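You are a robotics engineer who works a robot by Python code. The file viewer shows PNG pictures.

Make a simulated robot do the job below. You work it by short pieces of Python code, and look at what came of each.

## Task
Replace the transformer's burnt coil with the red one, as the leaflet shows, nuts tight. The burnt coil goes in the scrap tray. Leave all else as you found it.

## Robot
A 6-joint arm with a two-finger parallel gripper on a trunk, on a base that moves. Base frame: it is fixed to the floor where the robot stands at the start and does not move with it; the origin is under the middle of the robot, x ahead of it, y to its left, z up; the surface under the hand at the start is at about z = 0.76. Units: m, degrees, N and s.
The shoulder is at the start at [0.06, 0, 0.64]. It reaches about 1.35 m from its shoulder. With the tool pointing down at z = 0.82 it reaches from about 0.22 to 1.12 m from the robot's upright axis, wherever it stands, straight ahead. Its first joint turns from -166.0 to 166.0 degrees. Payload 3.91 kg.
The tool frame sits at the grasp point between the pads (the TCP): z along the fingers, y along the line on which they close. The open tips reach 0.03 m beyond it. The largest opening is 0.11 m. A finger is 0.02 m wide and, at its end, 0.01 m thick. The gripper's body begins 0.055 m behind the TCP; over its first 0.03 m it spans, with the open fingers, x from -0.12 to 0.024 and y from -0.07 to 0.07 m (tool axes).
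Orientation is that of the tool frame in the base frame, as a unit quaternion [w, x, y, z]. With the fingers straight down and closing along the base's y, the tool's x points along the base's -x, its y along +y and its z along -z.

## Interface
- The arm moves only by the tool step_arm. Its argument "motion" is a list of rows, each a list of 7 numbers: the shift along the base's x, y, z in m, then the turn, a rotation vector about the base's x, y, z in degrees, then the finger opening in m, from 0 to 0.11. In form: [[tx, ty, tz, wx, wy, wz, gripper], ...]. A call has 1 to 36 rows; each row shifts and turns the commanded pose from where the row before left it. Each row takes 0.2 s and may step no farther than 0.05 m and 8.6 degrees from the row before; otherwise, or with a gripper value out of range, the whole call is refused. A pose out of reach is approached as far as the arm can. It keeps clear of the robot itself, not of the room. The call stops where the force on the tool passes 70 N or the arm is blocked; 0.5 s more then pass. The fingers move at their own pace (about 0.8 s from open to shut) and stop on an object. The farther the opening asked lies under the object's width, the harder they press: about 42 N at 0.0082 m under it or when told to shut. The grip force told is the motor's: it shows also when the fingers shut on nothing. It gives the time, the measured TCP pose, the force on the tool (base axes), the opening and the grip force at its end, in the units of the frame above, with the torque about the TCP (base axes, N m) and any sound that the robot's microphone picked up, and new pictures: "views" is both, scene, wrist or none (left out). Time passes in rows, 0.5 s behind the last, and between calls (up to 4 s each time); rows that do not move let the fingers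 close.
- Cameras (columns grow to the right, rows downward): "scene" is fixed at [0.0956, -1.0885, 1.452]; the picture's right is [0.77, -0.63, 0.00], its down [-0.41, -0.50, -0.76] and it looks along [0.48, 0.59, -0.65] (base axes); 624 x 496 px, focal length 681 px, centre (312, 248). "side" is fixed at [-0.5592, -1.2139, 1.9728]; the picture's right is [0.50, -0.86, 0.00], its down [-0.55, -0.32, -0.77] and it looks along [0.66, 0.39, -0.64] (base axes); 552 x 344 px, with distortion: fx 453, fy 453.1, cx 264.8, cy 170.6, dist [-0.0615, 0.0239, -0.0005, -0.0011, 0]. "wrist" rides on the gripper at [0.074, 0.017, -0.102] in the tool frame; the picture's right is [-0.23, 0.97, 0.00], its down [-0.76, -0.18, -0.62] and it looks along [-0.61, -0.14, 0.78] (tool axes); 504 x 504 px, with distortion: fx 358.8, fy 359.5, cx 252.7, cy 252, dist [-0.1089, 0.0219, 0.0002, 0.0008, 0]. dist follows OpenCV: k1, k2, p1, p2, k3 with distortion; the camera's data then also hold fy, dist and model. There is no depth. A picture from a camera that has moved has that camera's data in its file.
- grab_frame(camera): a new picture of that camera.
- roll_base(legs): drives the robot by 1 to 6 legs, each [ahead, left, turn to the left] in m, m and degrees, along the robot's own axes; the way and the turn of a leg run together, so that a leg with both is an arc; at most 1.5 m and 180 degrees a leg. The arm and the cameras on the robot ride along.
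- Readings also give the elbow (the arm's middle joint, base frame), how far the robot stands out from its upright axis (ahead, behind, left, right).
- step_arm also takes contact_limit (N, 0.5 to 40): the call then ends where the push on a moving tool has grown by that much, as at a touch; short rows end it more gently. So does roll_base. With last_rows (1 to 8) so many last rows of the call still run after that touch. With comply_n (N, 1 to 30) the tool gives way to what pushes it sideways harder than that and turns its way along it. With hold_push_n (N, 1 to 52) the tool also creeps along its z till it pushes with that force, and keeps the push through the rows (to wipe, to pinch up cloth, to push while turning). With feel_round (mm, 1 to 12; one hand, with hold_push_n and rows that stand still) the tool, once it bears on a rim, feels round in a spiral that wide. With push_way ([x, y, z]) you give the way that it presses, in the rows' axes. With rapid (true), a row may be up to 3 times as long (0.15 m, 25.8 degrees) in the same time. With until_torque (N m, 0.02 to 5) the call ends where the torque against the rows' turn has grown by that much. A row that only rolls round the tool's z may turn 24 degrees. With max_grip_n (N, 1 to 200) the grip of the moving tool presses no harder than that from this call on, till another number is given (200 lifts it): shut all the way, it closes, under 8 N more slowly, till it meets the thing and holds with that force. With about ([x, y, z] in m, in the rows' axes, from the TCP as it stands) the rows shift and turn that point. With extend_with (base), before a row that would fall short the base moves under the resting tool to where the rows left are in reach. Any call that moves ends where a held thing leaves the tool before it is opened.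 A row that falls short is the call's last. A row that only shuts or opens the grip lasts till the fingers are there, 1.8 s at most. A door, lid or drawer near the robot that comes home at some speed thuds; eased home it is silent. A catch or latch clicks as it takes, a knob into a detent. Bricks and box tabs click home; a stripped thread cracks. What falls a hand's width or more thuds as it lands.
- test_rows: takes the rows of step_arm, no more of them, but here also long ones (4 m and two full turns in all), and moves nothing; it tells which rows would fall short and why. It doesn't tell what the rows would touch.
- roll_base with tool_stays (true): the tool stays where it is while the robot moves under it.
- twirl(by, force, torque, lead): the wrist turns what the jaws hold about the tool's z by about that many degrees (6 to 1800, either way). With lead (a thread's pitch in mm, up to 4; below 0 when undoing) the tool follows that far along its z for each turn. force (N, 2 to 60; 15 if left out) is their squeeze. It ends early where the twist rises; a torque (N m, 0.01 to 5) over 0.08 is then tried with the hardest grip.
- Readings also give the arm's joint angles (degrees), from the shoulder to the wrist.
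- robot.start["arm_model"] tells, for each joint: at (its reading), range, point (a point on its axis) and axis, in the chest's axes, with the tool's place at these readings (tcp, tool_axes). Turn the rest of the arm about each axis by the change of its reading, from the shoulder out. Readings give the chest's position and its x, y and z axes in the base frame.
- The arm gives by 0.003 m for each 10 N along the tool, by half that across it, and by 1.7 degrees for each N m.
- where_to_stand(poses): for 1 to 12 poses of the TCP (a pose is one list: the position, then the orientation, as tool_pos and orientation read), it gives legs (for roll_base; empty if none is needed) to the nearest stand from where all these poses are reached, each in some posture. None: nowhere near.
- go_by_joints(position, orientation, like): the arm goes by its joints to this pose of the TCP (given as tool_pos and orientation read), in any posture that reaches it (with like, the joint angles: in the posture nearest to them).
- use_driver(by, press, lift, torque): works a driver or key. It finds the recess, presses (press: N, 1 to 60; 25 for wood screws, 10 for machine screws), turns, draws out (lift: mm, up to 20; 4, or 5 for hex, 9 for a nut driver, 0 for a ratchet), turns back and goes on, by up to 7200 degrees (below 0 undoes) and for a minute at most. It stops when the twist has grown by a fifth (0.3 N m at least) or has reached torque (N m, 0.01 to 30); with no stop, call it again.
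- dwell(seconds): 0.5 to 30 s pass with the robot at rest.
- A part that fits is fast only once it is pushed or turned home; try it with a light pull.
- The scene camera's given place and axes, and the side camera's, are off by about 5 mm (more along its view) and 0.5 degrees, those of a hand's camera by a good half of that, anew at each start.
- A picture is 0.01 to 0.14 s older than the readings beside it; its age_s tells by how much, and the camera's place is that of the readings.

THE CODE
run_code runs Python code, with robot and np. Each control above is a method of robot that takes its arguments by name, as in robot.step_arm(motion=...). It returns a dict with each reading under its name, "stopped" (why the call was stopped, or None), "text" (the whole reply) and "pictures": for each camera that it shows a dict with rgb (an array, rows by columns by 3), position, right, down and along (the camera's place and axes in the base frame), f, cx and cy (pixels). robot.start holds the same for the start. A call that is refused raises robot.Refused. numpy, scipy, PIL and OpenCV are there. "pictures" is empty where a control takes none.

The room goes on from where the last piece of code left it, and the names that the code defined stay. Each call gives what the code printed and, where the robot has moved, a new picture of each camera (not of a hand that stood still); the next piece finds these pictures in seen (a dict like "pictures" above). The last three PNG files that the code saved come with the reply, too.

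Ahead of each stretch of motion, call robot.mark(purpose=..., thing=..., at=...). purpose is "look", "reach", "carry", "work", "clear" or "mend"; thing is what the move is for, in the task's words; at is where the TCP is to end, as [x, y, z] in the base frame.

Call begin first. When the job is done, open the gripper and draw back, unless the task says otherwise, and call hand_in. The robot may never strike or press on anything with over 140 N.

Request:
begin()

```text
The code runs in /workdir/runs/start0.
time_s: 0.0
tool_pos: [0.5148, -0.3844, 1.0063]
orientation: [0.0, 0.001, 1.0, 0.0]
ft_force: [0.1, 0.4, 0.5]
moment: [0.01, 0.0, 0.02]
finger_gap: 0.1099
finger_force: 0.1
joint angles: [40.3, -0.3, 0.0, 97.1, 0.0, 83.0, -40.2]
elbow: [0.0938, -0.0295, 1.2331]
robot x, y, heading: [0.0006, 0.0004, 0.1]
stands out: [0.638, 0.305, 0.305, 0.454]
chest position: [0.0627, 0.0006, 0.6391]
chest axes: [[1.0, 0.0, -0.0025], [0.0, 1.0, 0.0013], [0.0025, -0.0013, 1.0]]
at 0 s; pictures: scene, wrist, side
```

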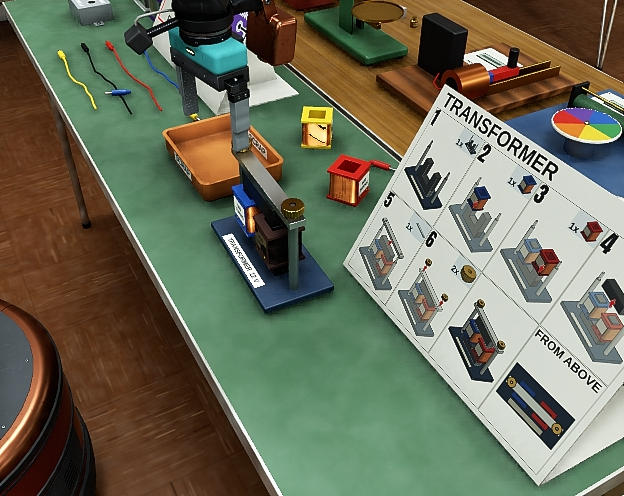

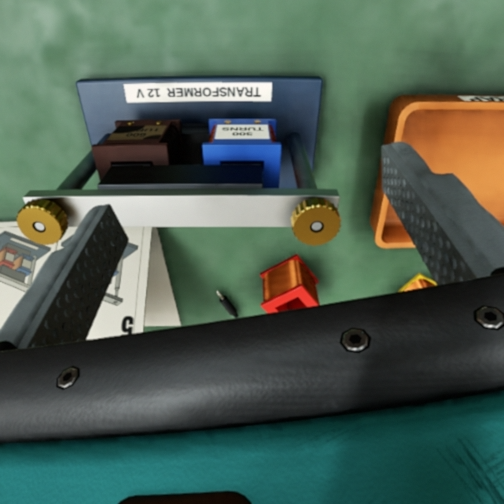

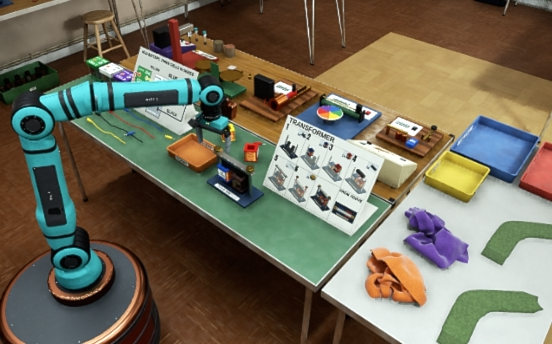

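```python
from PIL import Image
import cv2
print(robot.start.keys())
P=robot.start['pictures']
for k,v in P.items():
    print(k,{a:(b if a!='rgb' else b.shape) for a,b in v.items()})
print(robot.start['arm_model'])
def crop(pic,box,s,name):
    im=Image.fromarray(pic['rgb'] if isinstance(pic,dict) else pic).crop(box)
    im=im.resize((im.width*s,im.height*s),Image.LANCZOS); im.save(name)
crop(P['scene'],(340,80,624,300),4,'a.png')
crop(P['scene'],(340,200,624,490),4,'b.png')
crop(P['scene'],(150,90,410,320),4,'c.png')
```

```text
dict_keys(['stopped', 'text', 'time_s', 'tool_pos', 'orientation', 'ft_force', 'moment', 'finger_gap', 'finger_force', 'joint angles', 'elbow', 'robot x, y, heading', 'stands out', 'chest position', 'chest axes', 'pictures', 'arm_model'])
scene {'position': array([ 0.0956, -1.0885,  1.452 ]), 'right': array([ 0.7732, -0.6342,  0.    ]), 'down': array([-0.411 , -0.5011, -0.7615]), 'along': array([ 0.4829,  0.5888, -0.6481]), 'f': 681.4, 'cx': 312.0, 'cy': 248.0, 'age_s': 0.034, 'rgb': (496, 624, 3)}
wrist {'position': array([ 0.4416, -0.3677,  1.1081]), 'right': array([2.282e-01, 9.736e-01, 2.000e-04]), 'down': array([ 0.7616, -0.1785,  0.6229]), 'along': array([ 0.6065, -0.142 , -0.7823]), 'f': 358.8, 'cx': 252.7, 'cy': 252.0, 'fy': 359.5, 'dist': array([-0.1089,  0.0219,  0.0002,  0.0008,  0.    ]), 'model': 'radial', 'age_s': 0.027, 'rgb': (504, 504, 3)}
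side {'position': array([-0.5592, -1.2139,  1.9728]), 'right': array([ 0.5022, -0.8647,  0.    ]), 'down': array([-0.5543, -0.3219, -0.7675]), 'along': array([ 0.6637,  0.3855, -0.641 ]), 'f': 453.0, 'cx': 264.8, 'cy': 170.6, 'fy': 453.1, 'dist': array([-0.0615,  0.0239, -0.0005, -0.0011,  0.    ]), 'model': 'radial', 'age_s': 0.021, 'rgb': (344, 552, 3)}
{'at': [40.26, -0.27, 0.0, 97.14, 0.05, 82.97, -40.21], 'range': [[-164.0, 164.0], [-84.0, 118.0], [0.0, 0.0], [2.0, 147.0], [-164.0, 164.0], [-115.0, 115.0], [-172.0, 172.0]], 'point': [[-0.0012, 0.0007, -0.1493], [-0.0016, 0.0009, 0.0007], [-0.0027, 0.0016, 0.1785], [0.03, -0.0264, 0.5938], [0.1669, -0.1423, 0.6192], [0.4489, -0.3811, 0.5757], [0.4493, -0.3813, 0.5057]], 'axis': [[0.0025, -0.0013, -1.0], [0.6462, 0.7631, 0.0006], [0.0, 0.0, 0.0], [0.6462, 0.7631, 0.0006], [0.7579, -0.6418, -0.1169], [0.6463, 0.7631, 0.0015], [0.0051, -0.0024, -1.0]], 'slides': [False, False, False, False, False, False, False], 'tcp': [0.4499, -0.3816, 0.3707], 'tool_axes': [[-1.0, 0.0009, -0.0051], [0.0009, 1.0, -0.0024], [0.0051, -0.0024, -1.0]]}
at 0 s; pictures: a.png, b.png, c.png
```

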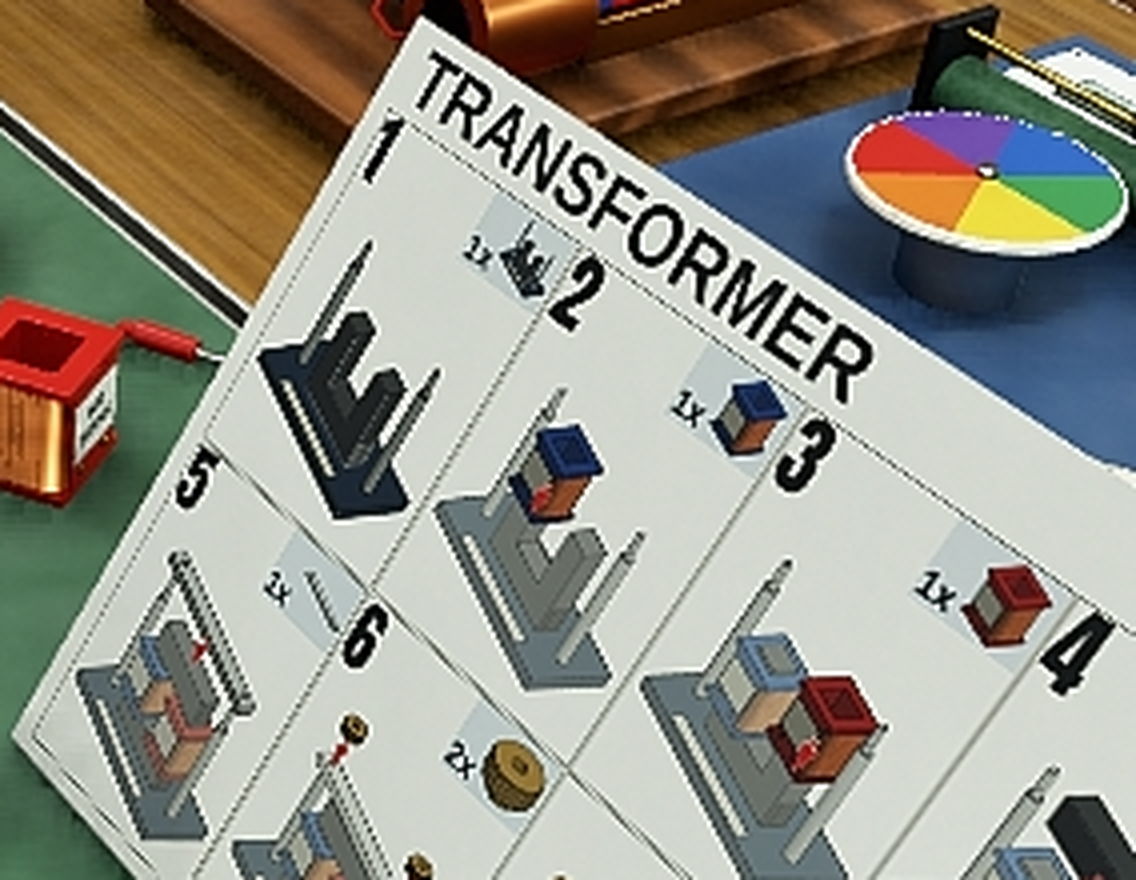

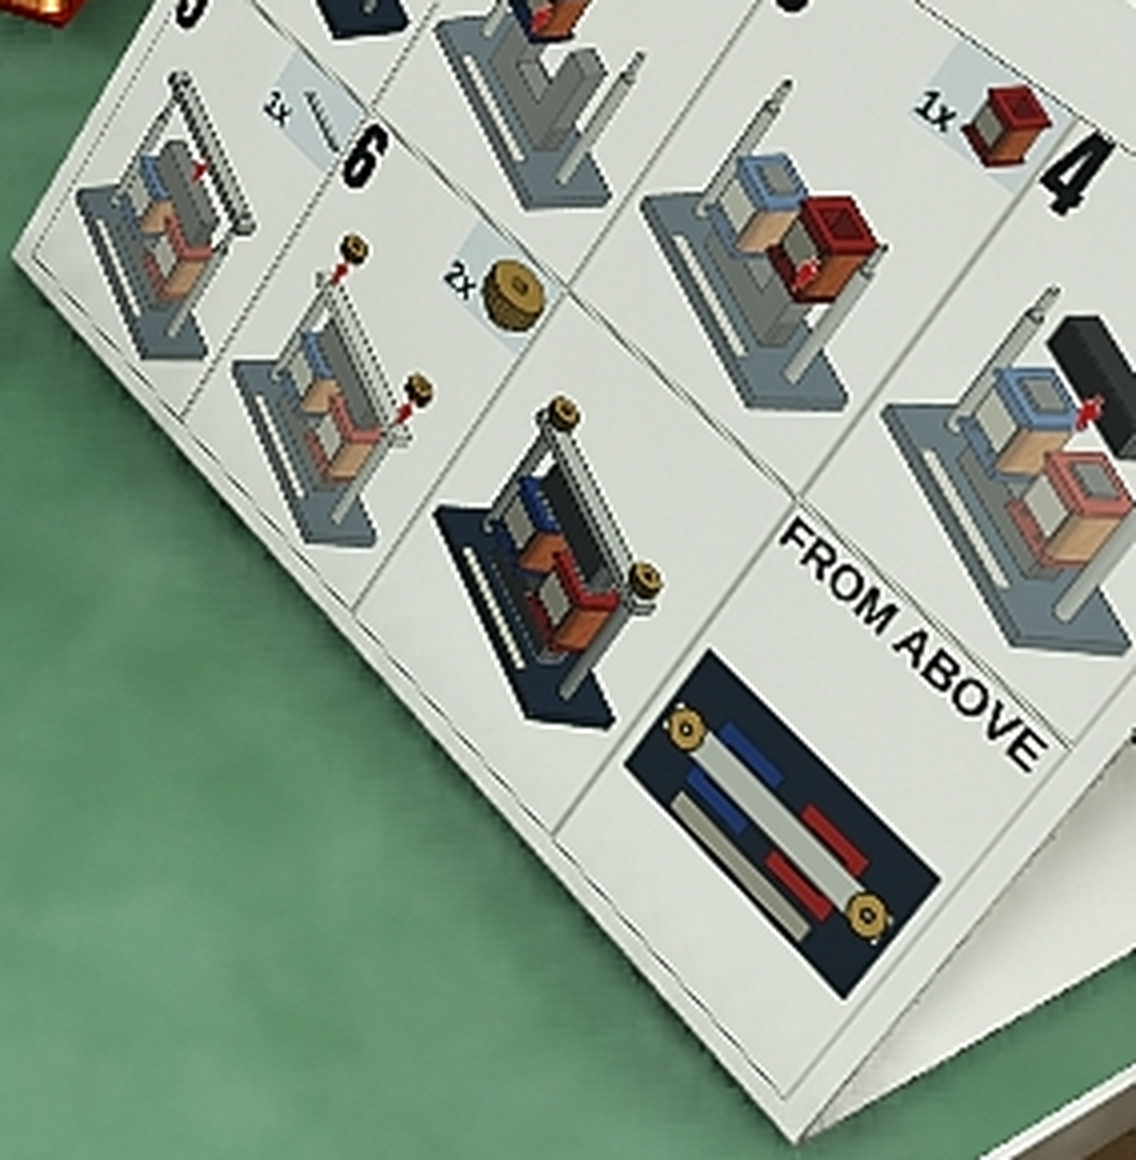

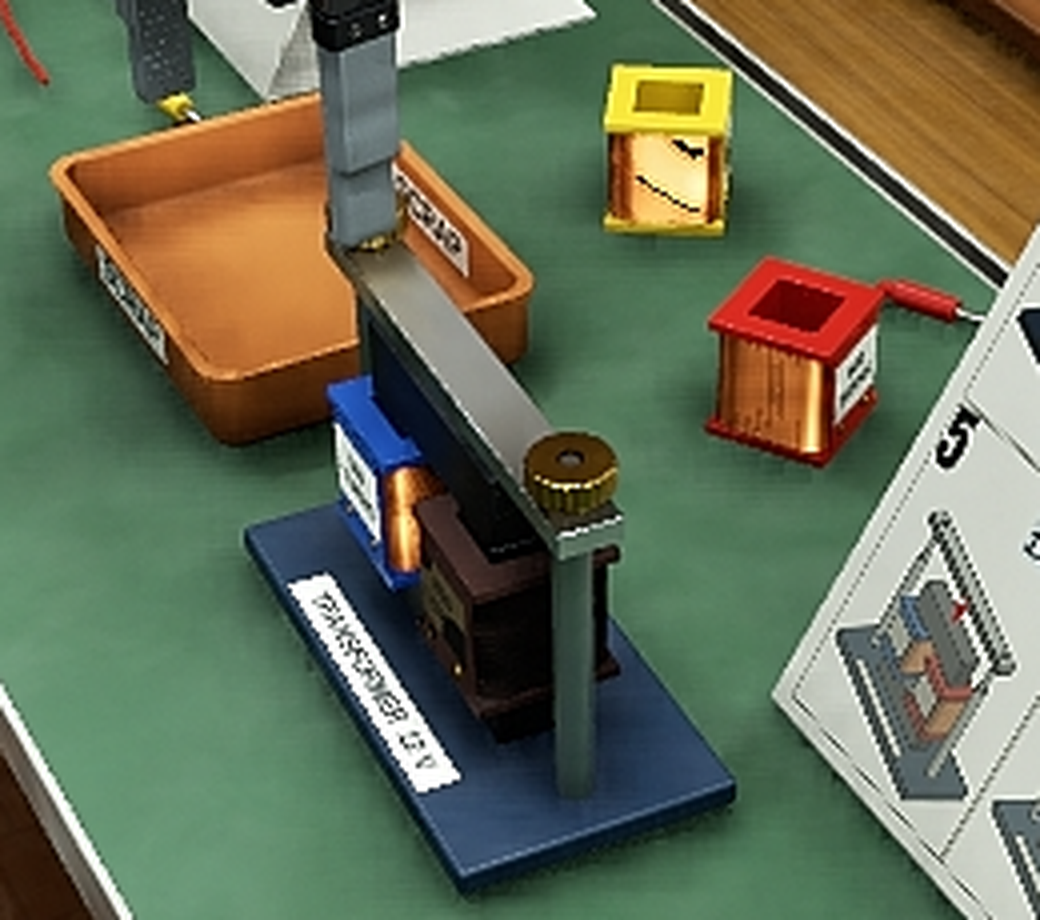

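```python
from scipy.spatial.transform import Rotation as Rot
from scipy.optimize import least_squares
def Kd(p):
    K=np.array([[p['f'],0,p['cx']],[0,p.get('fy',p['f']),p['cy']],[0,0,1.]])
    d=np.array(p.get('dist',np.zeros(5)),float)
    return K,d
def Rm(p):
    M=np.array([p['right'],p['down'],p['along']],float)
    u,s,vt=np.linalg.svd(M); return u@vt
def proj(p,X):
    X=np.atleast_2d(np.array(X,float)); K,d=Kd(p)
    c=(X-p['position'])@Rm(p).T
    uv,_=cv2.projectPoints(c,np.zeros(3),np.zeros(3),K,d)
    return uv.reshape(-1,2)
def ray(p,uv):
    K,d=Kd(p)
    n=cv2.undistortPointsIter(np.array([[uv]],float),K,d,None,None,(3,100,1e-10)).ravel()
    r=Rm(p).T@np.array([n[0],n[1],1]); return r/np.linalg.norm(r)
def onz(p,uv,z):
    r=ray(p,uv); return p['position']+r*(z-p['position'][2])/r[2]
def tri(*obs):
    A=np.zeros((3,3));b=np.zeros(3)
    for p,uv in obs:
        r=ray(p,uv);M=np.eye(3)-np.outer(r,r);A+=M;b+=M@p['position']
    X=np.linalg.solve(A,b)
    return X,[np.round(proj(p,X)[0]-uv,1) for p,uv in obs]
from PIL import ImageDraw
def cropg(pic,box,s,name,pts=None,step=10,gamma=1.0,lines=None):
    a=pic['rgb']
    if gamma!=1: a=(255*(a/255.)**gamma).astype(np.uint8)
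    im=Image.fromarray(a).crop(box)
    im=im.resize((im.width*s,im.height*s),Image.BICUBIC)
    d=ImageDraw.Draw(im)
    T=lambda u,v:((u-box[0]+.5)*s,(v-box[1]+.5)*s)
    for u in range((box[0]//step+1)*step,box[2],step):
        x,_=T(u,0); d.line([x,0,x,8],fill=(255,255,0)); d.text((x-8,9),str(u),fill=(255,255,0))
        for v in range((box[1]//step+1)*step,box[3],step):
            x,y=T(u,v); d.ellipse([x-1,y-1,x+1,y+1],fill=(255,0,255))
    for v in range((box[1]//step+1)*step,box[3],step):
        _,y=T(0,v); d.line([0,y,8,y],fill=(255,255,0)); d.text((10,y-5),str(v),fill=(255,255,0))
    if pts is not None:
        for u,v in proj(pic,pts):
            x,y=T(u,v); d.line([x-5,y,x+5,y],fill=(0,255,255)); d.line([x,y-5,x,y+5],fill=(0,255,255))
    if lines is not None:
        for L in lines:
            d.line([T(u,v) for u,v in proj(pic,L)],fill=(0,255,255))
    im.save(name)
np.set_printoptions(precision=4,suppress=True,linewidth=150)
P0=P
cropg(P['wrist'],(0,60,180,260),6,'a.png',gamma=0.7)
cropg(P['wrist'],(180,60,360,320),5,'b.png',gamma=0.7)
cropg(P['side'],(150,110,280,220),8,'c.png',gamma=0.8)
```

```text
at 0 s; pictures: a.png, b.png, c.png
```

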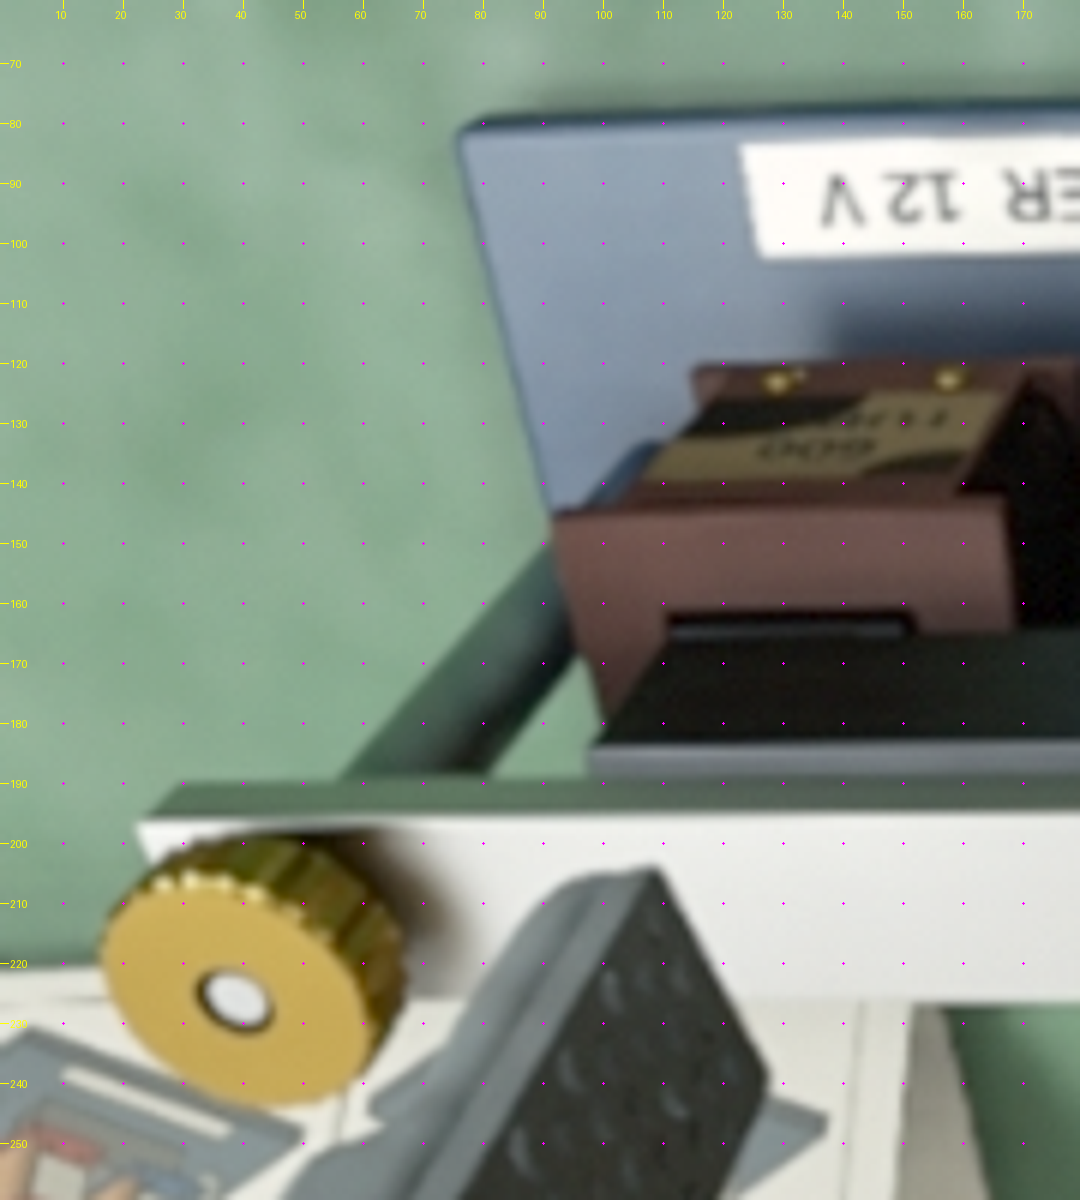

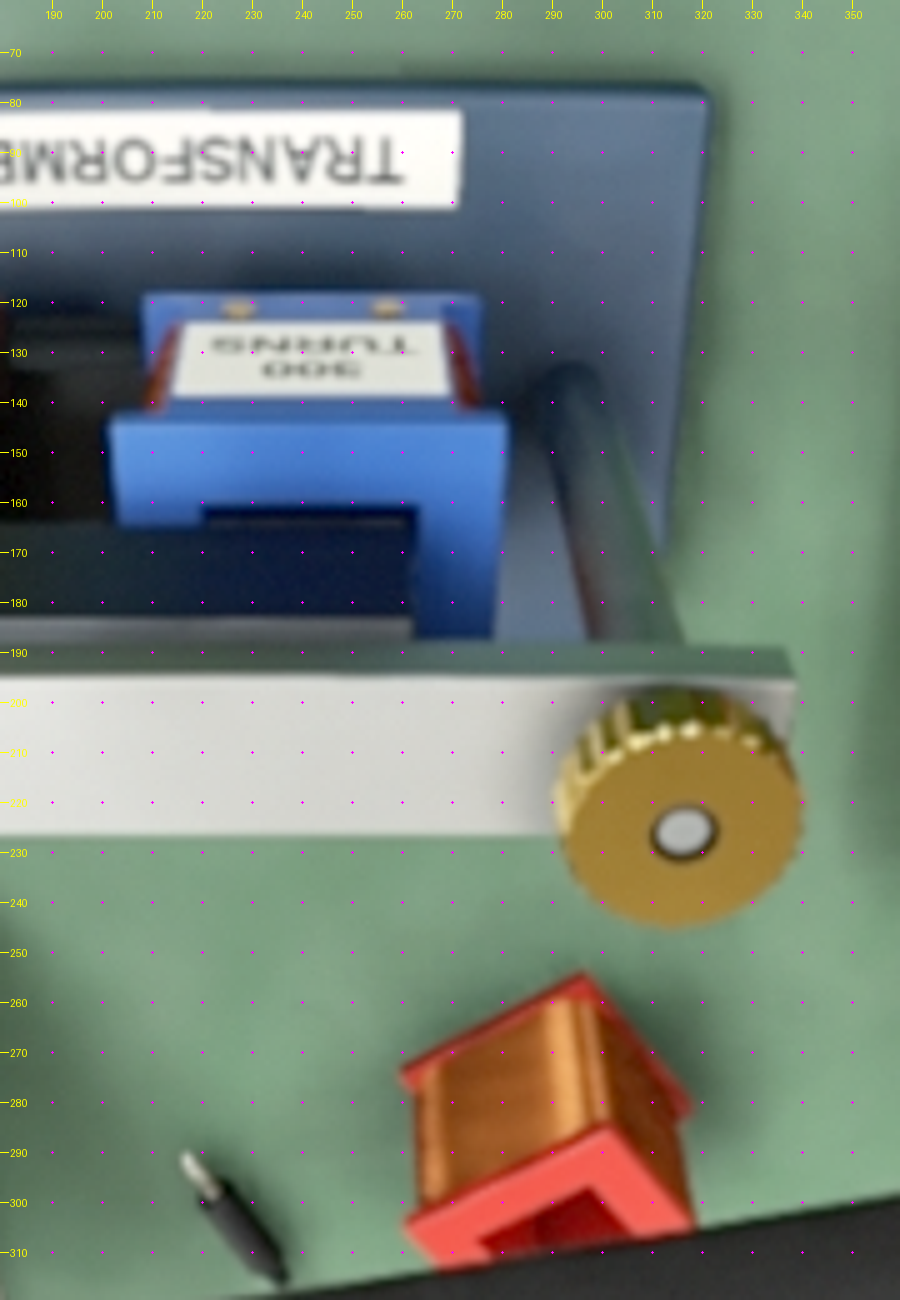

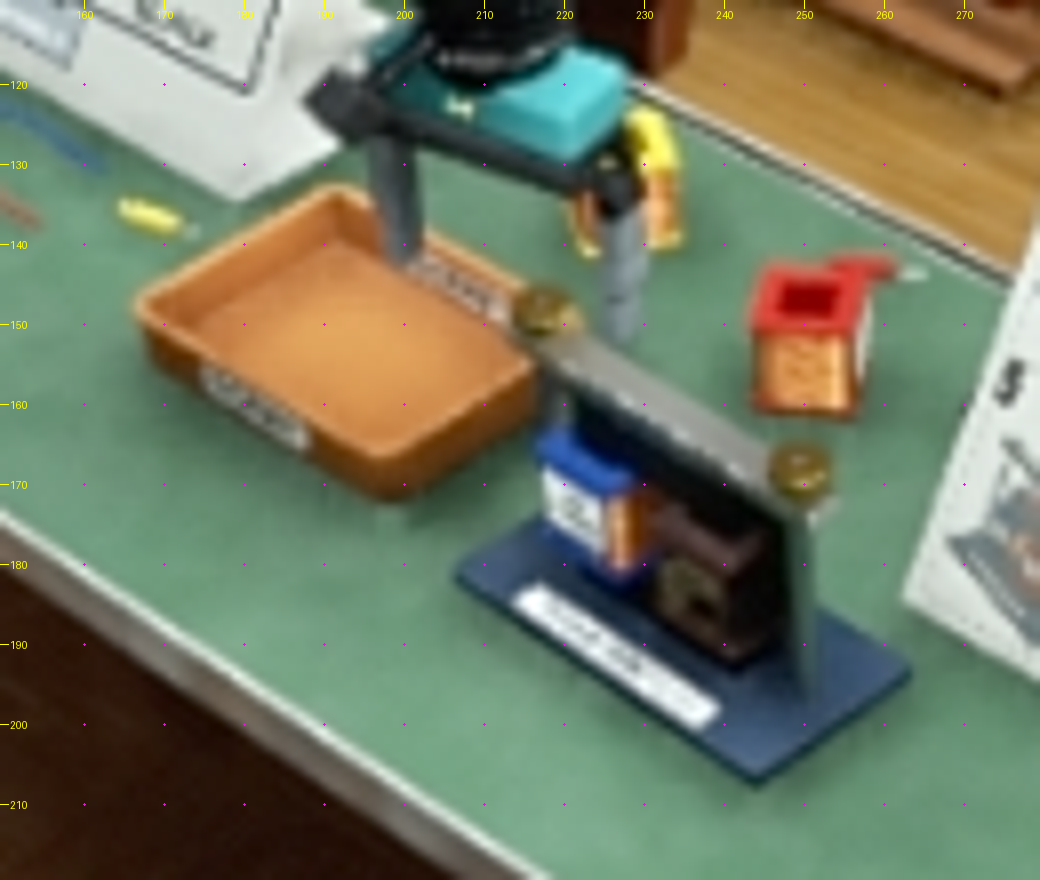

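```python
cropg(P['scene'],(205,140,340,320),7,'a.png',gamma=0.6)
cropg(P['scene'],(290,95,400,215),9,'b.png',gamma=0.8)
cropg(P['scene'],(155,105,295,210),7,'c.png',gamma=0.8)
S,W,D=P['scene'],P['wrist'],P['side']
print('nutA',tri((S,(292.3,204.3)),(W,(38.7,226)),(D,(249.5,167.5))))
print('nutB',tri((W,(316.3,225.8)),(D,(217.3,147.7))))
```

```text
nutA (array([ 0.5245, -0.525 ,  0.9237]), [array([-0.2,  0.1]), array([  0.9, -11.5]), array([ 1.3, -1.6])])
nutB (array([ 0.5644, -0.3554,  0.9238]), [array([  2.3, -12.6]), array([ 1.4, -1.4])])
at 0 s; pictures: a.png, b.png, c.png
```

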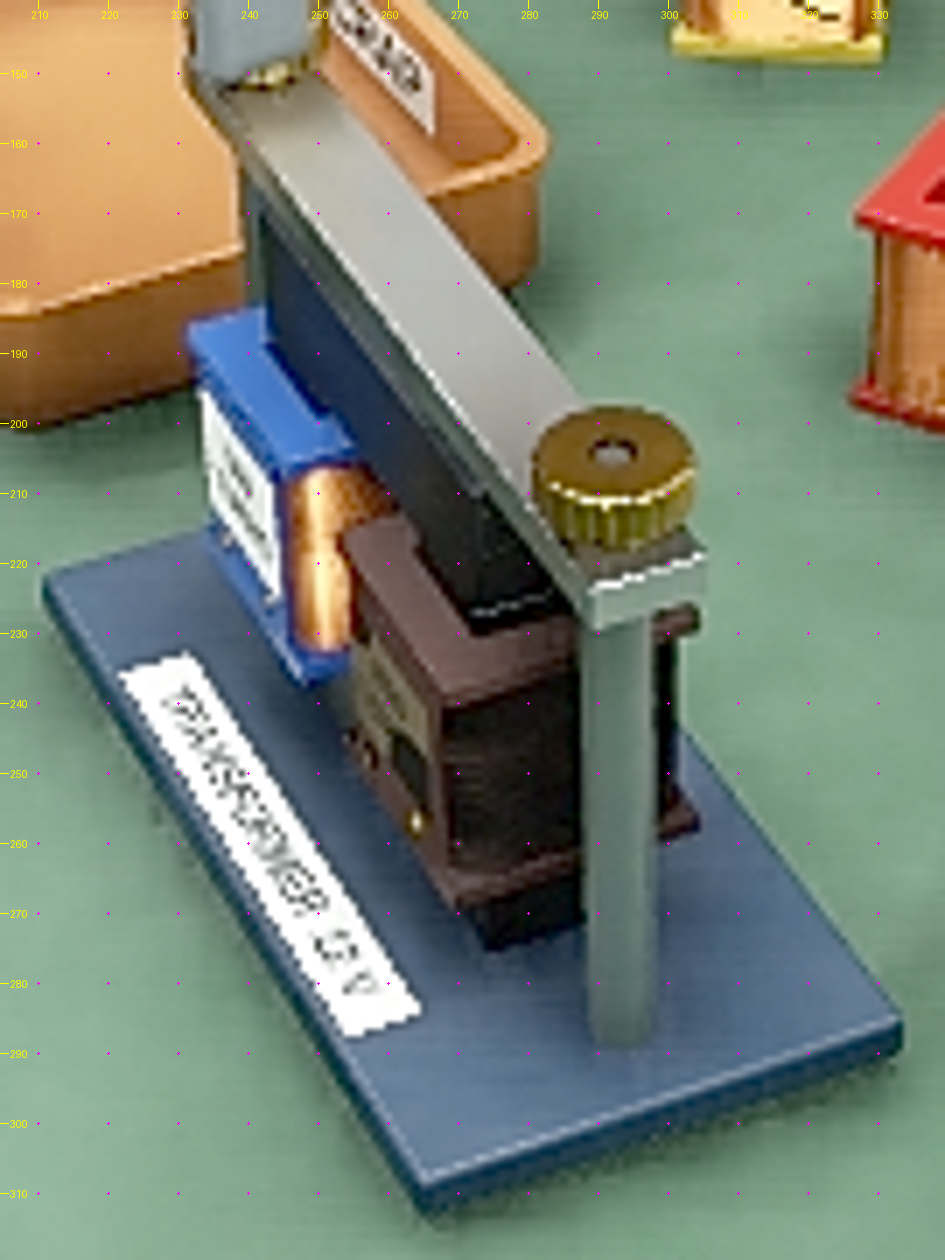

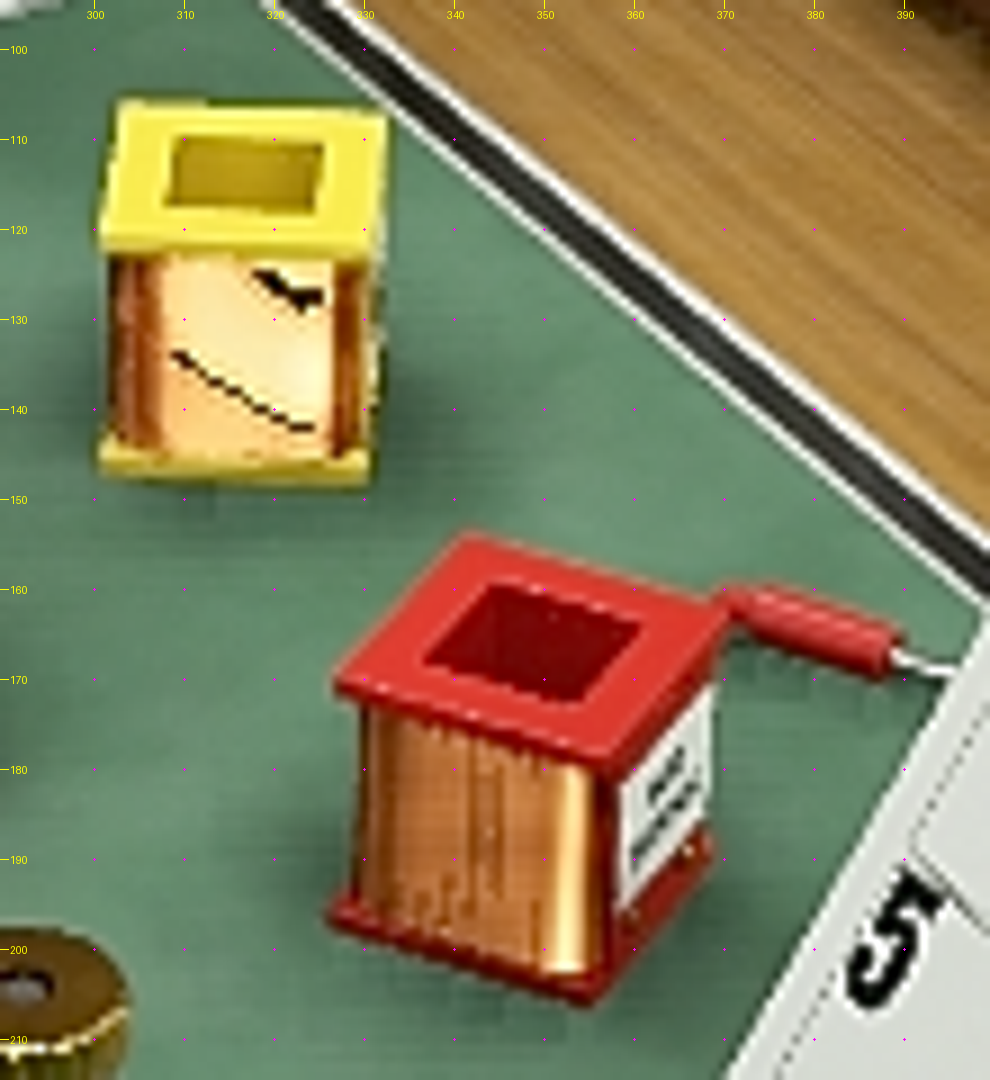

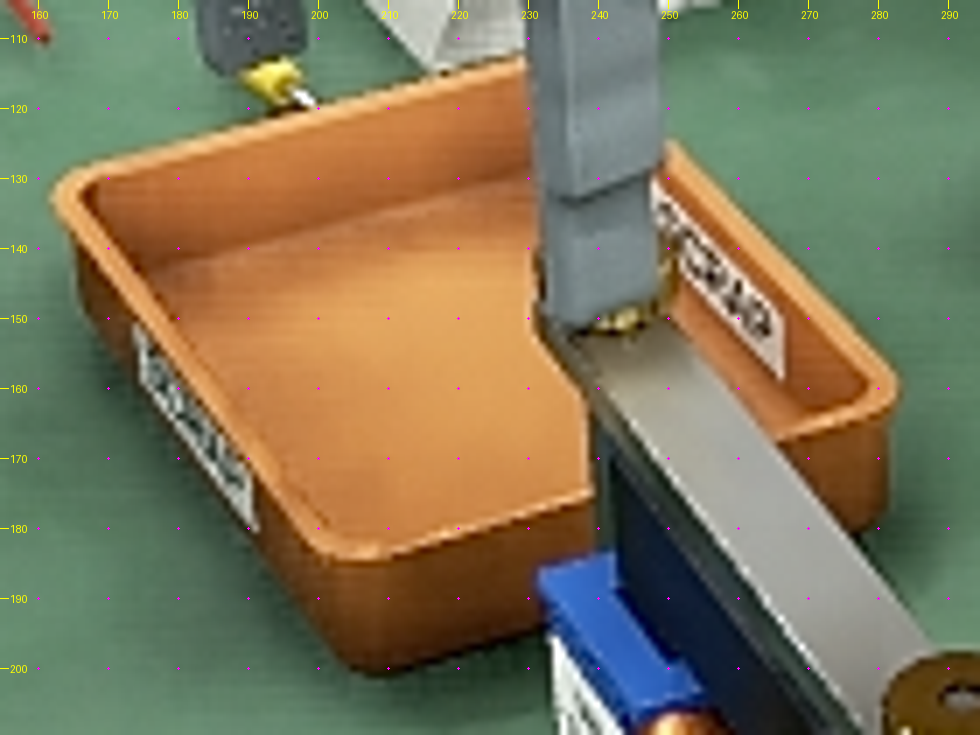

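```python
cropg(W,(60,180,160,300),8,'a.png',gamma=0.7)
cropg(W,(370,130,470,250),8,'b.png',gamma=0.7)
cropg(S,(110,0,310,170),5,'c.png',gamma=0.7)
for n,uv in dict(leafBL=(343.5,265),leafBR=(540,485),edge1=(150,260),edge2=(280,490),edge3=(20,20),far1=(322,95),far2=(400,162)).items():
    print(n,onz(S,uv,0.76))
print('leafTL',tri((S,(445,84)),(D,(288,115))))
print('leafBL',tri((S,(343.5,265)),(D,(262.5,184))))
print('leafBR',tri((S,(540,485)),(D,(351,236))))
print('red',tri((S,(349,166)),(D,(250.5,146.5))))
```

```text
leafBL [ 0.623  -0.5211  0.76  ]
leafBR [ 0.5494 -0.9352  0.76  ]
edge1 [ 0.4009 -0.3241  0.76  ]
edge2 [ 0.3221 -0.7566  0.76  ]
edge3 [0.6043 0.7206 0.76  ]
far1 [ 0.9463 -0.0848  0.76  ]
far2 [ 0.8912 -0.3737  0.76  ]
leafTL (array([ 0.7635, -0.5516,  1.0234]), [array([-2.2,  2.5]), array([ 0.6, -1. ])])
leafBL (array([ 0.6325, -0.5109,  0.7468]), [array([-0. ,  0.3]), array([-0. , -0.1])])
leafBR (array([ 0.5853, -0.9223,  0.7054]), [array([-0.5, -0.5]), array([0.2, 0.1])])
red (array([ 0.7592, -0.3775,  0.8068]), [array([-0.4,  0.9]), array([ 0.1, -0.4])])
at 0 s; pictures: a.png, b.png, c.png
```

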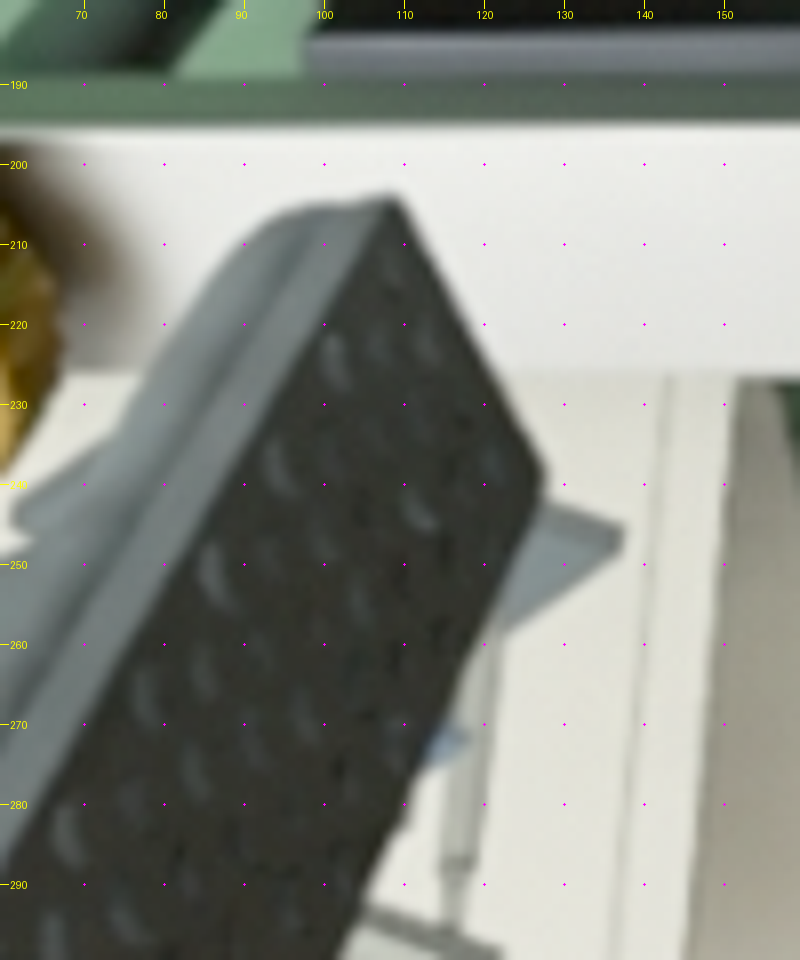

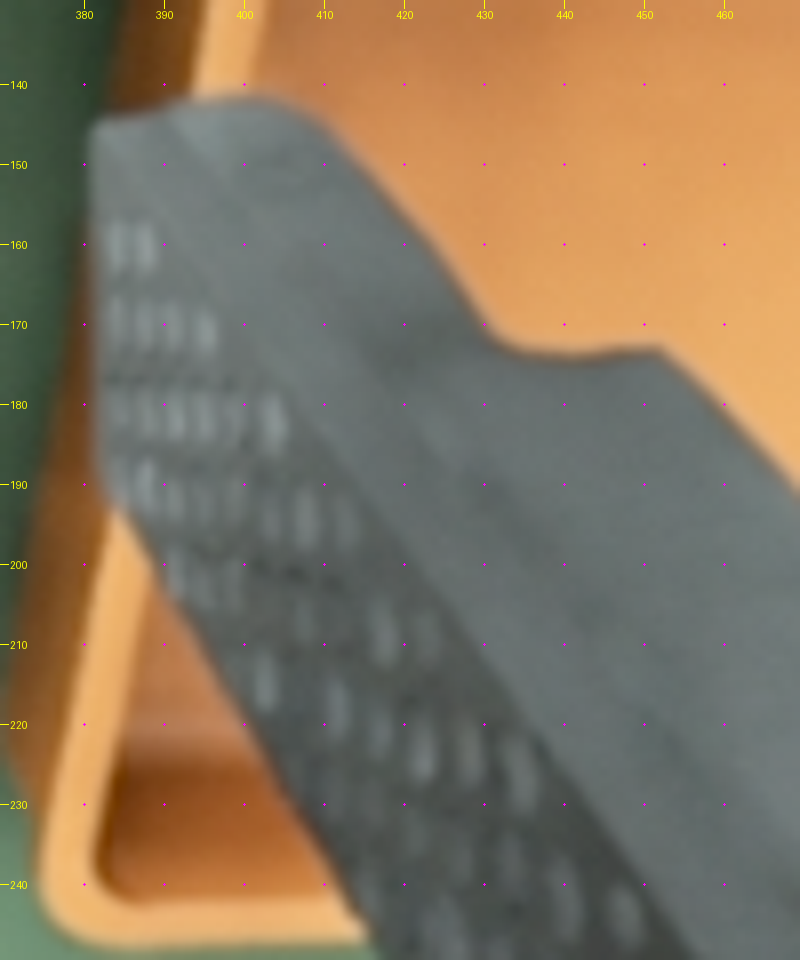

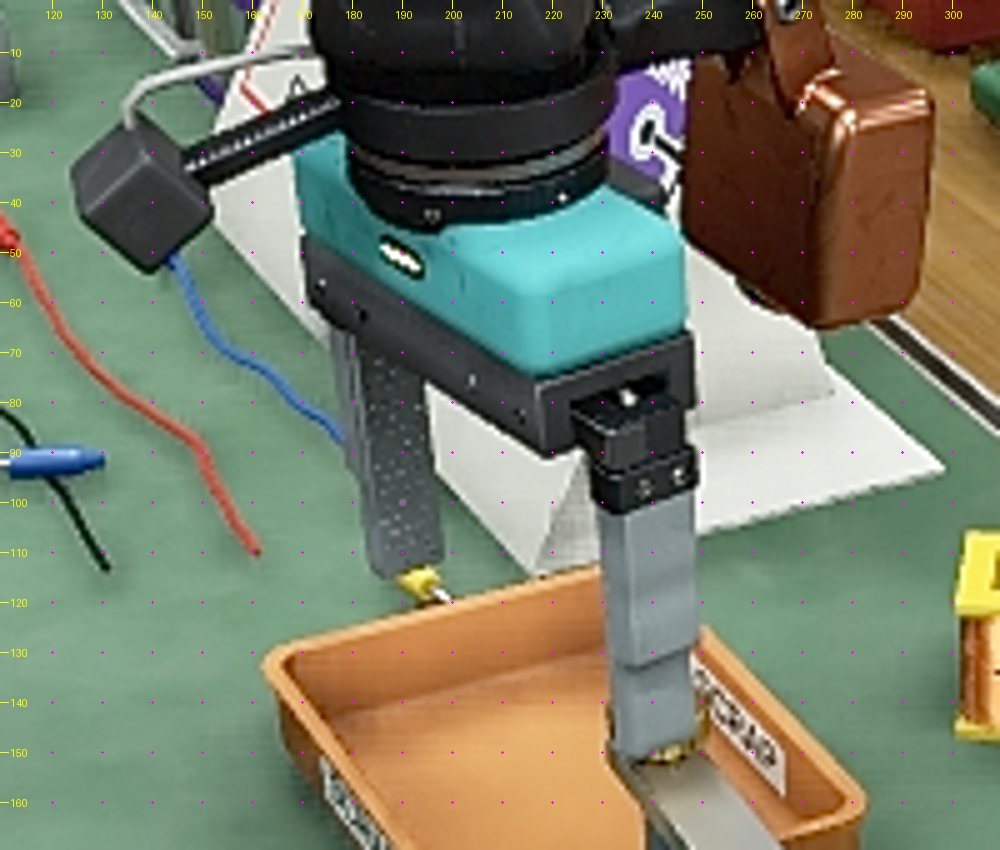

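```python
def Rq(q): return Rot.from_quat([q[1],q[2],q[3],q[0]]).as_matrix()
R0=Rq(robot.start['orientation']); p0=np.array(robot.start['tool_pos'])
# nominal wrist mount
camT_p=R0.T@(W['position']-p0); camT_R=Rm(W)@R0
print(camT_p,camT_R)
par={} # name:(init,sigma)
for c,(sp,sr) in dict(S=(0.006,0.5),D=(0.006,0.5),W=(0.003,0.3)).items():
    for i in range(3):
        par[f'{c}t{i}']=(0,sp*(1.5 if i==2 else 1)); par[f'{c}r{i}']=(0,np.radians(sr))
par.update(cx=(0.545,1),cy=(-0.44,1),psi=(0.23,1),zt=(0.76,0.005),bl=(0.11,1),bw=(0.055,1),zb=(0.77,1),
  su=(0.087,1),zn=(0.92,1),barl=(0.1,1),barw=(0.012,1),zbar=(0.905,1),cu=(0.037,1),chu=(0.028,1),chv=(0.03,1),zc=(0.86,1),zcb=(0.8,1),
  ll=(0.065,1),lv0=(-0.05,1),lv1=(-0.035,1),rx=(0.755,1),ry=(-0.38,1),rpsi=(-2.0,3),rh=(0.06,1),yl=(0.05,1),yw=(0.014,1),zy=(0.895,1),zy0=(0.865,1),
  fw=(0.01,0.0005),fl=(0.03,0.0007),bt=(0.01,0.01))
def cam(p,c,q):
    R=Rm(p); dR=Rot.from_rotvec([q[f'{c}r{i}'] for i in range(3)]).as_matrix()
    o=dict(p); o['position']=p['position']+R.T@np.array([q[f'{c}t{i}'] for i in range(3)])
    R2=dR@R; o['right'],o['down'],o['along']=R2
    return o
def TF(q,u,v,z):
    s,c=np.sin(q['psi']),np.cos(q['psi'])
    return np.array([q['cx']+u*s+v*c,q['cy']+u*c-v*s,z])
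def RF(q,u,v,z):
    s,c=np.sin(q['rpsi']),np.cos(q['rpsi'])
    return np.array([q['rx']+u*s+v*c,q['ry']+u*c-v*s,z])
obs=[]
def ob(expr,*a,sig=0.6):
    for pic,c,uv in a: obs.append((expr,compile(expr,'e','eval'),pic,c,np.array(uv,float),sig))
def ev(code,q):
    env=dict(q); env.update(T=lambda u,v,z:TF(q,u,v,z),Rd=lambda u,v,z:RF(q,u,v,z),np=np,poses=poses,
        Tool=lambda k,x,y,z:poses[k][0]+poses[k][1]@np.array([x,y,z]))
    return np.array(eval(code,env),float)
poses={0:(p0,R0)}
s=lambda *uv:(S,'S',uv); w=lambda *uv:(W,'W',uv); d=lambda *uv:(D,'D',uv)
ob('T(-bl,-bw,zb)',s(265.3,308.5),w(75.7,81.3),d(244,205.5))
ob('T(bl,-bw,zb)',s(210.5,222.3),w(321.5,78.7),d(206,180.3))
ob('T(-bl,bw,zb)',s(333.2,284.7),d(263.3,192.7))
ob('T(-bl,-bw,zt)',s(265.5,313.7),sig=1)
ob('T(-bl,bw,zt)',s(333.2,289.7),sig=1)
ob('T(-barl,-barw,zbar)',s(289.3,223.7),w(22,196.5))
ob('T(-barl,barw,zbar)',s(305.3,219))
ob('T(barl,-barw,zbar)',w(338.8,195.7))
ob('T(-barl,-barw,zy)',s(289.3,229.3),w(29,190.2))
ob('T(barl,-barw,zy)',w(336.5,189.2))
ob('T(-cu-chu,-chv,zc)',s(268,239),w(91.5,146))
ob('T(-cu+chu,-chv,zc)',s(253.3,215.3),w(166.7,144.3))
ob('T(-cu-chu,chv,zc)',s(304.5,227.3))
ob('T(cu+chu,-chv,zc)',s(231.3,186.3),w(281.2,143.8))
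ob('T(cu-chu,-chv,zc)',s(244.7,206.5),w(201.3,144))
ob('T(cu-chu,-chv,zcb)',s(247.5,238),w(208,118))
ob('T(cu+chu,-chv,zcb)',w(275.7,118.3))
ob('T(-cu-chu,-chv,zcb)',s(269.5,269.3),w(115,120))
ob('T(-cu-chu,chv,zcb)',s(304.7,258.3))
ob('T(ll,lv0,zb)',s(221.3,235.8),w(272,81.7),d(213.3,184.5))
ob('T(ll,lv1,zb)',s(231.3,232.7),w(271.2,101.3),d(216.7,182.3))
ob('T(-ll,lv0,zb)',s(254.7,288),w(122.7,83.3),d(236.5,201))
ob('T(-ll,lv1,zb)',s(264.8,284.2),w(126,102.5),d(239.7,198.3))
ob('T(-su,0,zn)',s(292.2,204.3),w(38.7,226),d(249.5,167.5))
ob('T(su,0,zn)',w(316.3,225.8),d(217.3,147.7))
ob('T(-yl,-yw,zy)',w(97.5,184))
ob('T(yl,-yw,zy)',w(262.3,183))
ob('T(-yl,-yw,zy0)',w(111.5,166),s(272,227.5),sig=1)
# red coil: label faces -v
ob('Rd(chu,-chv,zt+zc-zcb)',s(356.7,178.7),w(260.2,304.5))
ob('Rd(-chu,-chv,zt+zc-zcb)',s(371,162.3))
ob('Rd(-chu,chv,zt+zc-zcb)',s(341.3,153.5))
ob('Rd(chu,chv,zt+zc-zcb)',s(326.5,169.7),w(300.5,285))
ob('Rd(chu,chv,zt)',s(325.7,197.3),w(296,253.5))
ob('Rd(chu,-chv,zt)',s(355,206.5),w(259.5,273.3))
ob('Rd(0,0,zt+zc-zcb)',d(250.5,146.5),s(348.7,165.9))
ob('Tool(0,fw,-0.055,fl)',w(109,203.3),s(234.5,152.5),sig=1)
ob('Tool(0,-fw,-0.055,fl)',w(128,239),sig=1)
ob('Tool(0,fw,0.055,fl)',w(380.5,144.5),s(186,115.7),sig=1)
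ob('Tool(0,-fw,0.055,fl)',w(381.3,189.5),s(198.5,111),sig=1)
obs=[o for o in obs if not(o[0]=='Tool(0,fw,-0.055,fl)' and o[3]=='S')]
def fit(verbose=True,thr=1.5):
    global Q,SD
    names=list(par); x0=np.array([par[n][0] for n in names],float); sg=np.array([par[n][1] for n in names])
    def res(x):
        q=dict(zip(names,x)); r=[]; cc={}
        for e,code,pic,c,uv,sig in obs:
            if id(pic) not in cc: cc[id(pic)]=cam(pic,c,q)
            r.append((proj(cc[id(pic)],ev(code,q))[0]-uv)/sig)
        return np.concatenate(r+[(x-x0)/sg])
    xi=np.array([globals().get('Q',{}).get(n,par[n][0]) for n in names],float)
    o=least_squares(res,xi,x_scale=0.01,loss='soft_l1',f_scale=2)
    Q=dict(zip(names,o.x)); SD=dict(zip(names,np.sqrt(np.diag(np.linalg.inv(o.jac.T@o.jac)))))
    if verbose:
        print('cost',o.cost,len(obs))
        print('; '.join(f'{n}={Q[n]:.4f}±{SD[n]:.4f}' for n in names))
        for i,ob_ in enumerate(obs):
            r=o.fun[2*i:2*i+2]*ob_[5]
            if np.abs(r).max()>thr: print(ob_[0],ob_[3],ob_[4],r)
fit()
```

```text
[ 0.0732  0.0166 -0.1018] [[-0.2262  0.9741 -0.0002]
 [-0.762  -0.1771 -0.6229]
 [-0.6068 -0.1408  0.7823]]
cost 27.518375661270056 71
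St0=-0.0005±0.0033; Sr0=-0.0051±0.0033; St1=0.0030±0.0033; Sr1=-0.0109±0.0032; St2=0.0056±0.0057; Sr2=-0.0014±0.0030; Dt0=0.0008±0.0055; Dr0=-0.0037±0.0032; Dt1=-0.0024±0.0056; Dr1=-0.0064±0.0031; Dt2=0.0013±0.0081; Dr2=0.0027±0.0058; Wt0=0.0038±0.0005; Wr0=0.0021±0.0028; Wt1=-0.0008±0.0006; Wr1=-0.0037±0.0029; Wt2=0.0055±0.0008; Wr2=-0.0001±0.0024; cx=0.5561±0.0008; cy=-0.4398±0.0006; psi=0.2333±0.0031; zt=0.7591±0.0024; bl=0.1085±0.0007; bw=0.0539±0.0005; zb=0.7731±0.0021; su=0.0882±0.0006; zn=0.9205±0.0013; barl=0.1040±0.0006; barw=0.0116±0.0003; zbar=0.9034±0.0014; cu=0.0403±0.0003; chu=0.0282±0.0002; chv=0.0276±0.0003; zc=0.8585±0.0016; zcb=0.8021±0.0019; ll=0.0658±0.0005; lv0=-0.0509±0.0005; lv1=-0.0341±0.0005; rx=0.7645±0.0022; ry=-0.3893±0.0010; rpsi=-1.9589±0.0111; rh=0.0600±1.0000; yl=0.0545±0.0005; yw=0.0151±0.0004; zy=0.8942±0.0014; zy0=0.8645±0.0020; fw=0.0097±0.0002; fl=0.0298±0.0007; bt=0.0100±0.0100
T(-bl,bw,zt) S [333.2 289.7] [-0.297   1.7277]
at 0 s; pictures: none, as the robot has not moved
```

```python
Rdown=np.diag([-1.,1,-1])
def Rth(th): return Rot.from_euler('z',th,degrees=True).as_matrix()@Rdown
def yaw(R): return np.degrees(np.arctan2(-R[1,0],-R[0,0]))
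C=dict(p=p0.copy(),th=0.0,g=0.11)   # commanded pose, by dead reckoning
log=[]
def show(r):
    global last
    last=r; R=Rq(r['orientation']); log.append((C['p'].copy(),C['th'],r))
    print('t',r['time_s'],'pos',np.array(r['tool_pos']),'cmd',C['p'],'yaw %.2f/%.2f'%(yaw(R),C['th']),'tilt',np.degrees(R[:2,2]).round(2),'F',r['ft_force'],'M',r['moment'],'gap',r['finger_gap'],r['finger_force'],'stop',r['stopped'])
    ex=[l for l in r['text'].split('\n') if not l.startswith(('time_s','tool_pos','orientation','ft_force','moment','finger_','joint ang','elbow','robot x','stands','chest'))]
    print('   ',ex)
def plan(wps,v=0.04,wv=8.0,blend=0.03,acc=0.3):
    # wps: (x,y,z,theta|None,grip|None); corners are rounded, speed eased
    pts=[np.r_[C['p'],C['th'],C['g']]]
    for w_ in wps:
        w_=list(w_)+[None]*(5-len(w_))
        pts.append(np.array([pts[-1][i] if w_[i] is None else w_[i] for i in range(5)],float))
    dense=[pts[0]]
    for i in range(1,len(pts)-1):
        a,b,c=pts[i-1:i+2]; la=np.linalg.norm((a-b)[:3])+1e-9; lc=np.linalg.norm((c-b)[:3])+1e-9
        bl_=blend[i-1] if hasattr(blend,'__len__') else blend
        A=b+(a-b)*min(0.5,bl_/la); B=b+(c-b)*min(0.5,bl_/lc)
        for t in np.linspace(0,1,15): dense.append((1-t)**2*A+2*t*(1-t)*b+t*t*B)
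    dense.append(pts[-1]); dense=np.array(dense); dd=np.diff(dense,axis=0)
    cost=np.maximum(np.maximum(np.linalg.norm(dd[:,:3],axis=1)/v,np.abs(dd[:,3])/wv),1e-9)
    sL=np.r_[0,np.cumsum(cost)]; L=sL[-1]; n=1
    while True:
        k=np.arange(n); sp=np.minimum(1,np.minimum((k+1)*acc,(n-k)*acc))
        if sp.sum()>=L: break
        n+=1
    ss=np.r_[0,np.cumsum(sp)]/sp.sum()*L
    X=np.array([np.interp(ss,sL,dense[:,j]) for j in range(5)]).T
    dX=np.diff(X,axis=0)
    return [[*map(float,dX[i,:3]),0.,0.,float(dX[i,3]),float(np.clip(X[i+1,4],0,0.11))] for i in range(n)],X
def go(wps,views=None,pre=(),post=(),kw={},**k):
    rows,X=plan(wps,**k); rows=list(pre)+rows+list(post)
    assert len(rows)<=36,len(rows)
    a=dict(kw)
    if views: a['views']=views
    r=robot.step_arm(motion=rows,**a)
    C['p']=C['p']+np.sum(np.array(rows)[:,:3],axis=0); C['th']=X[-1,3]; C['g']=rows[-1][6]
    if r['stopped']: print('STOPPED; was to go to',C['p']); C['p']=np.array(r['tool_pos'])
    show(r); return r
def grip(g,n=1,**kw):
    r=robot.step_arm(motion=[[0,0,0,0,0,0,g]]*n,**kw); C['g']=g; show(r); return r
T=lambda u,v,z:TF(Q,u,v,z)
TH=-90-np.degrees(Q['psi'])
nB=T(Q['su'],0,0.968); print(nB,TH)
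robot.mark(purpose='reach',thing='first nut',at=[float(nB[0]),float(nB[1]),0.938])
r=go([(*nB,TH,0.05)])
```

```text
[ 0.5765 -0.354   0.968 ] -103.36456818092246
t 4.4 pos [ 0.5751 -0.3531  0.97  ] cmd [ 0.5765 -0.354   0.968 ] yaw -103.32/-103.36 tilt [0.09 0.07] F [0.1, -0.3, 0.9] M [-0.01, -0.01, 0.01] gap 0.0508 0.1 stop None
    ["joints allow a turn about the tool's z of: [100.0, -240.0]"]
at 4 s; pictures: scene, wrist, side
```

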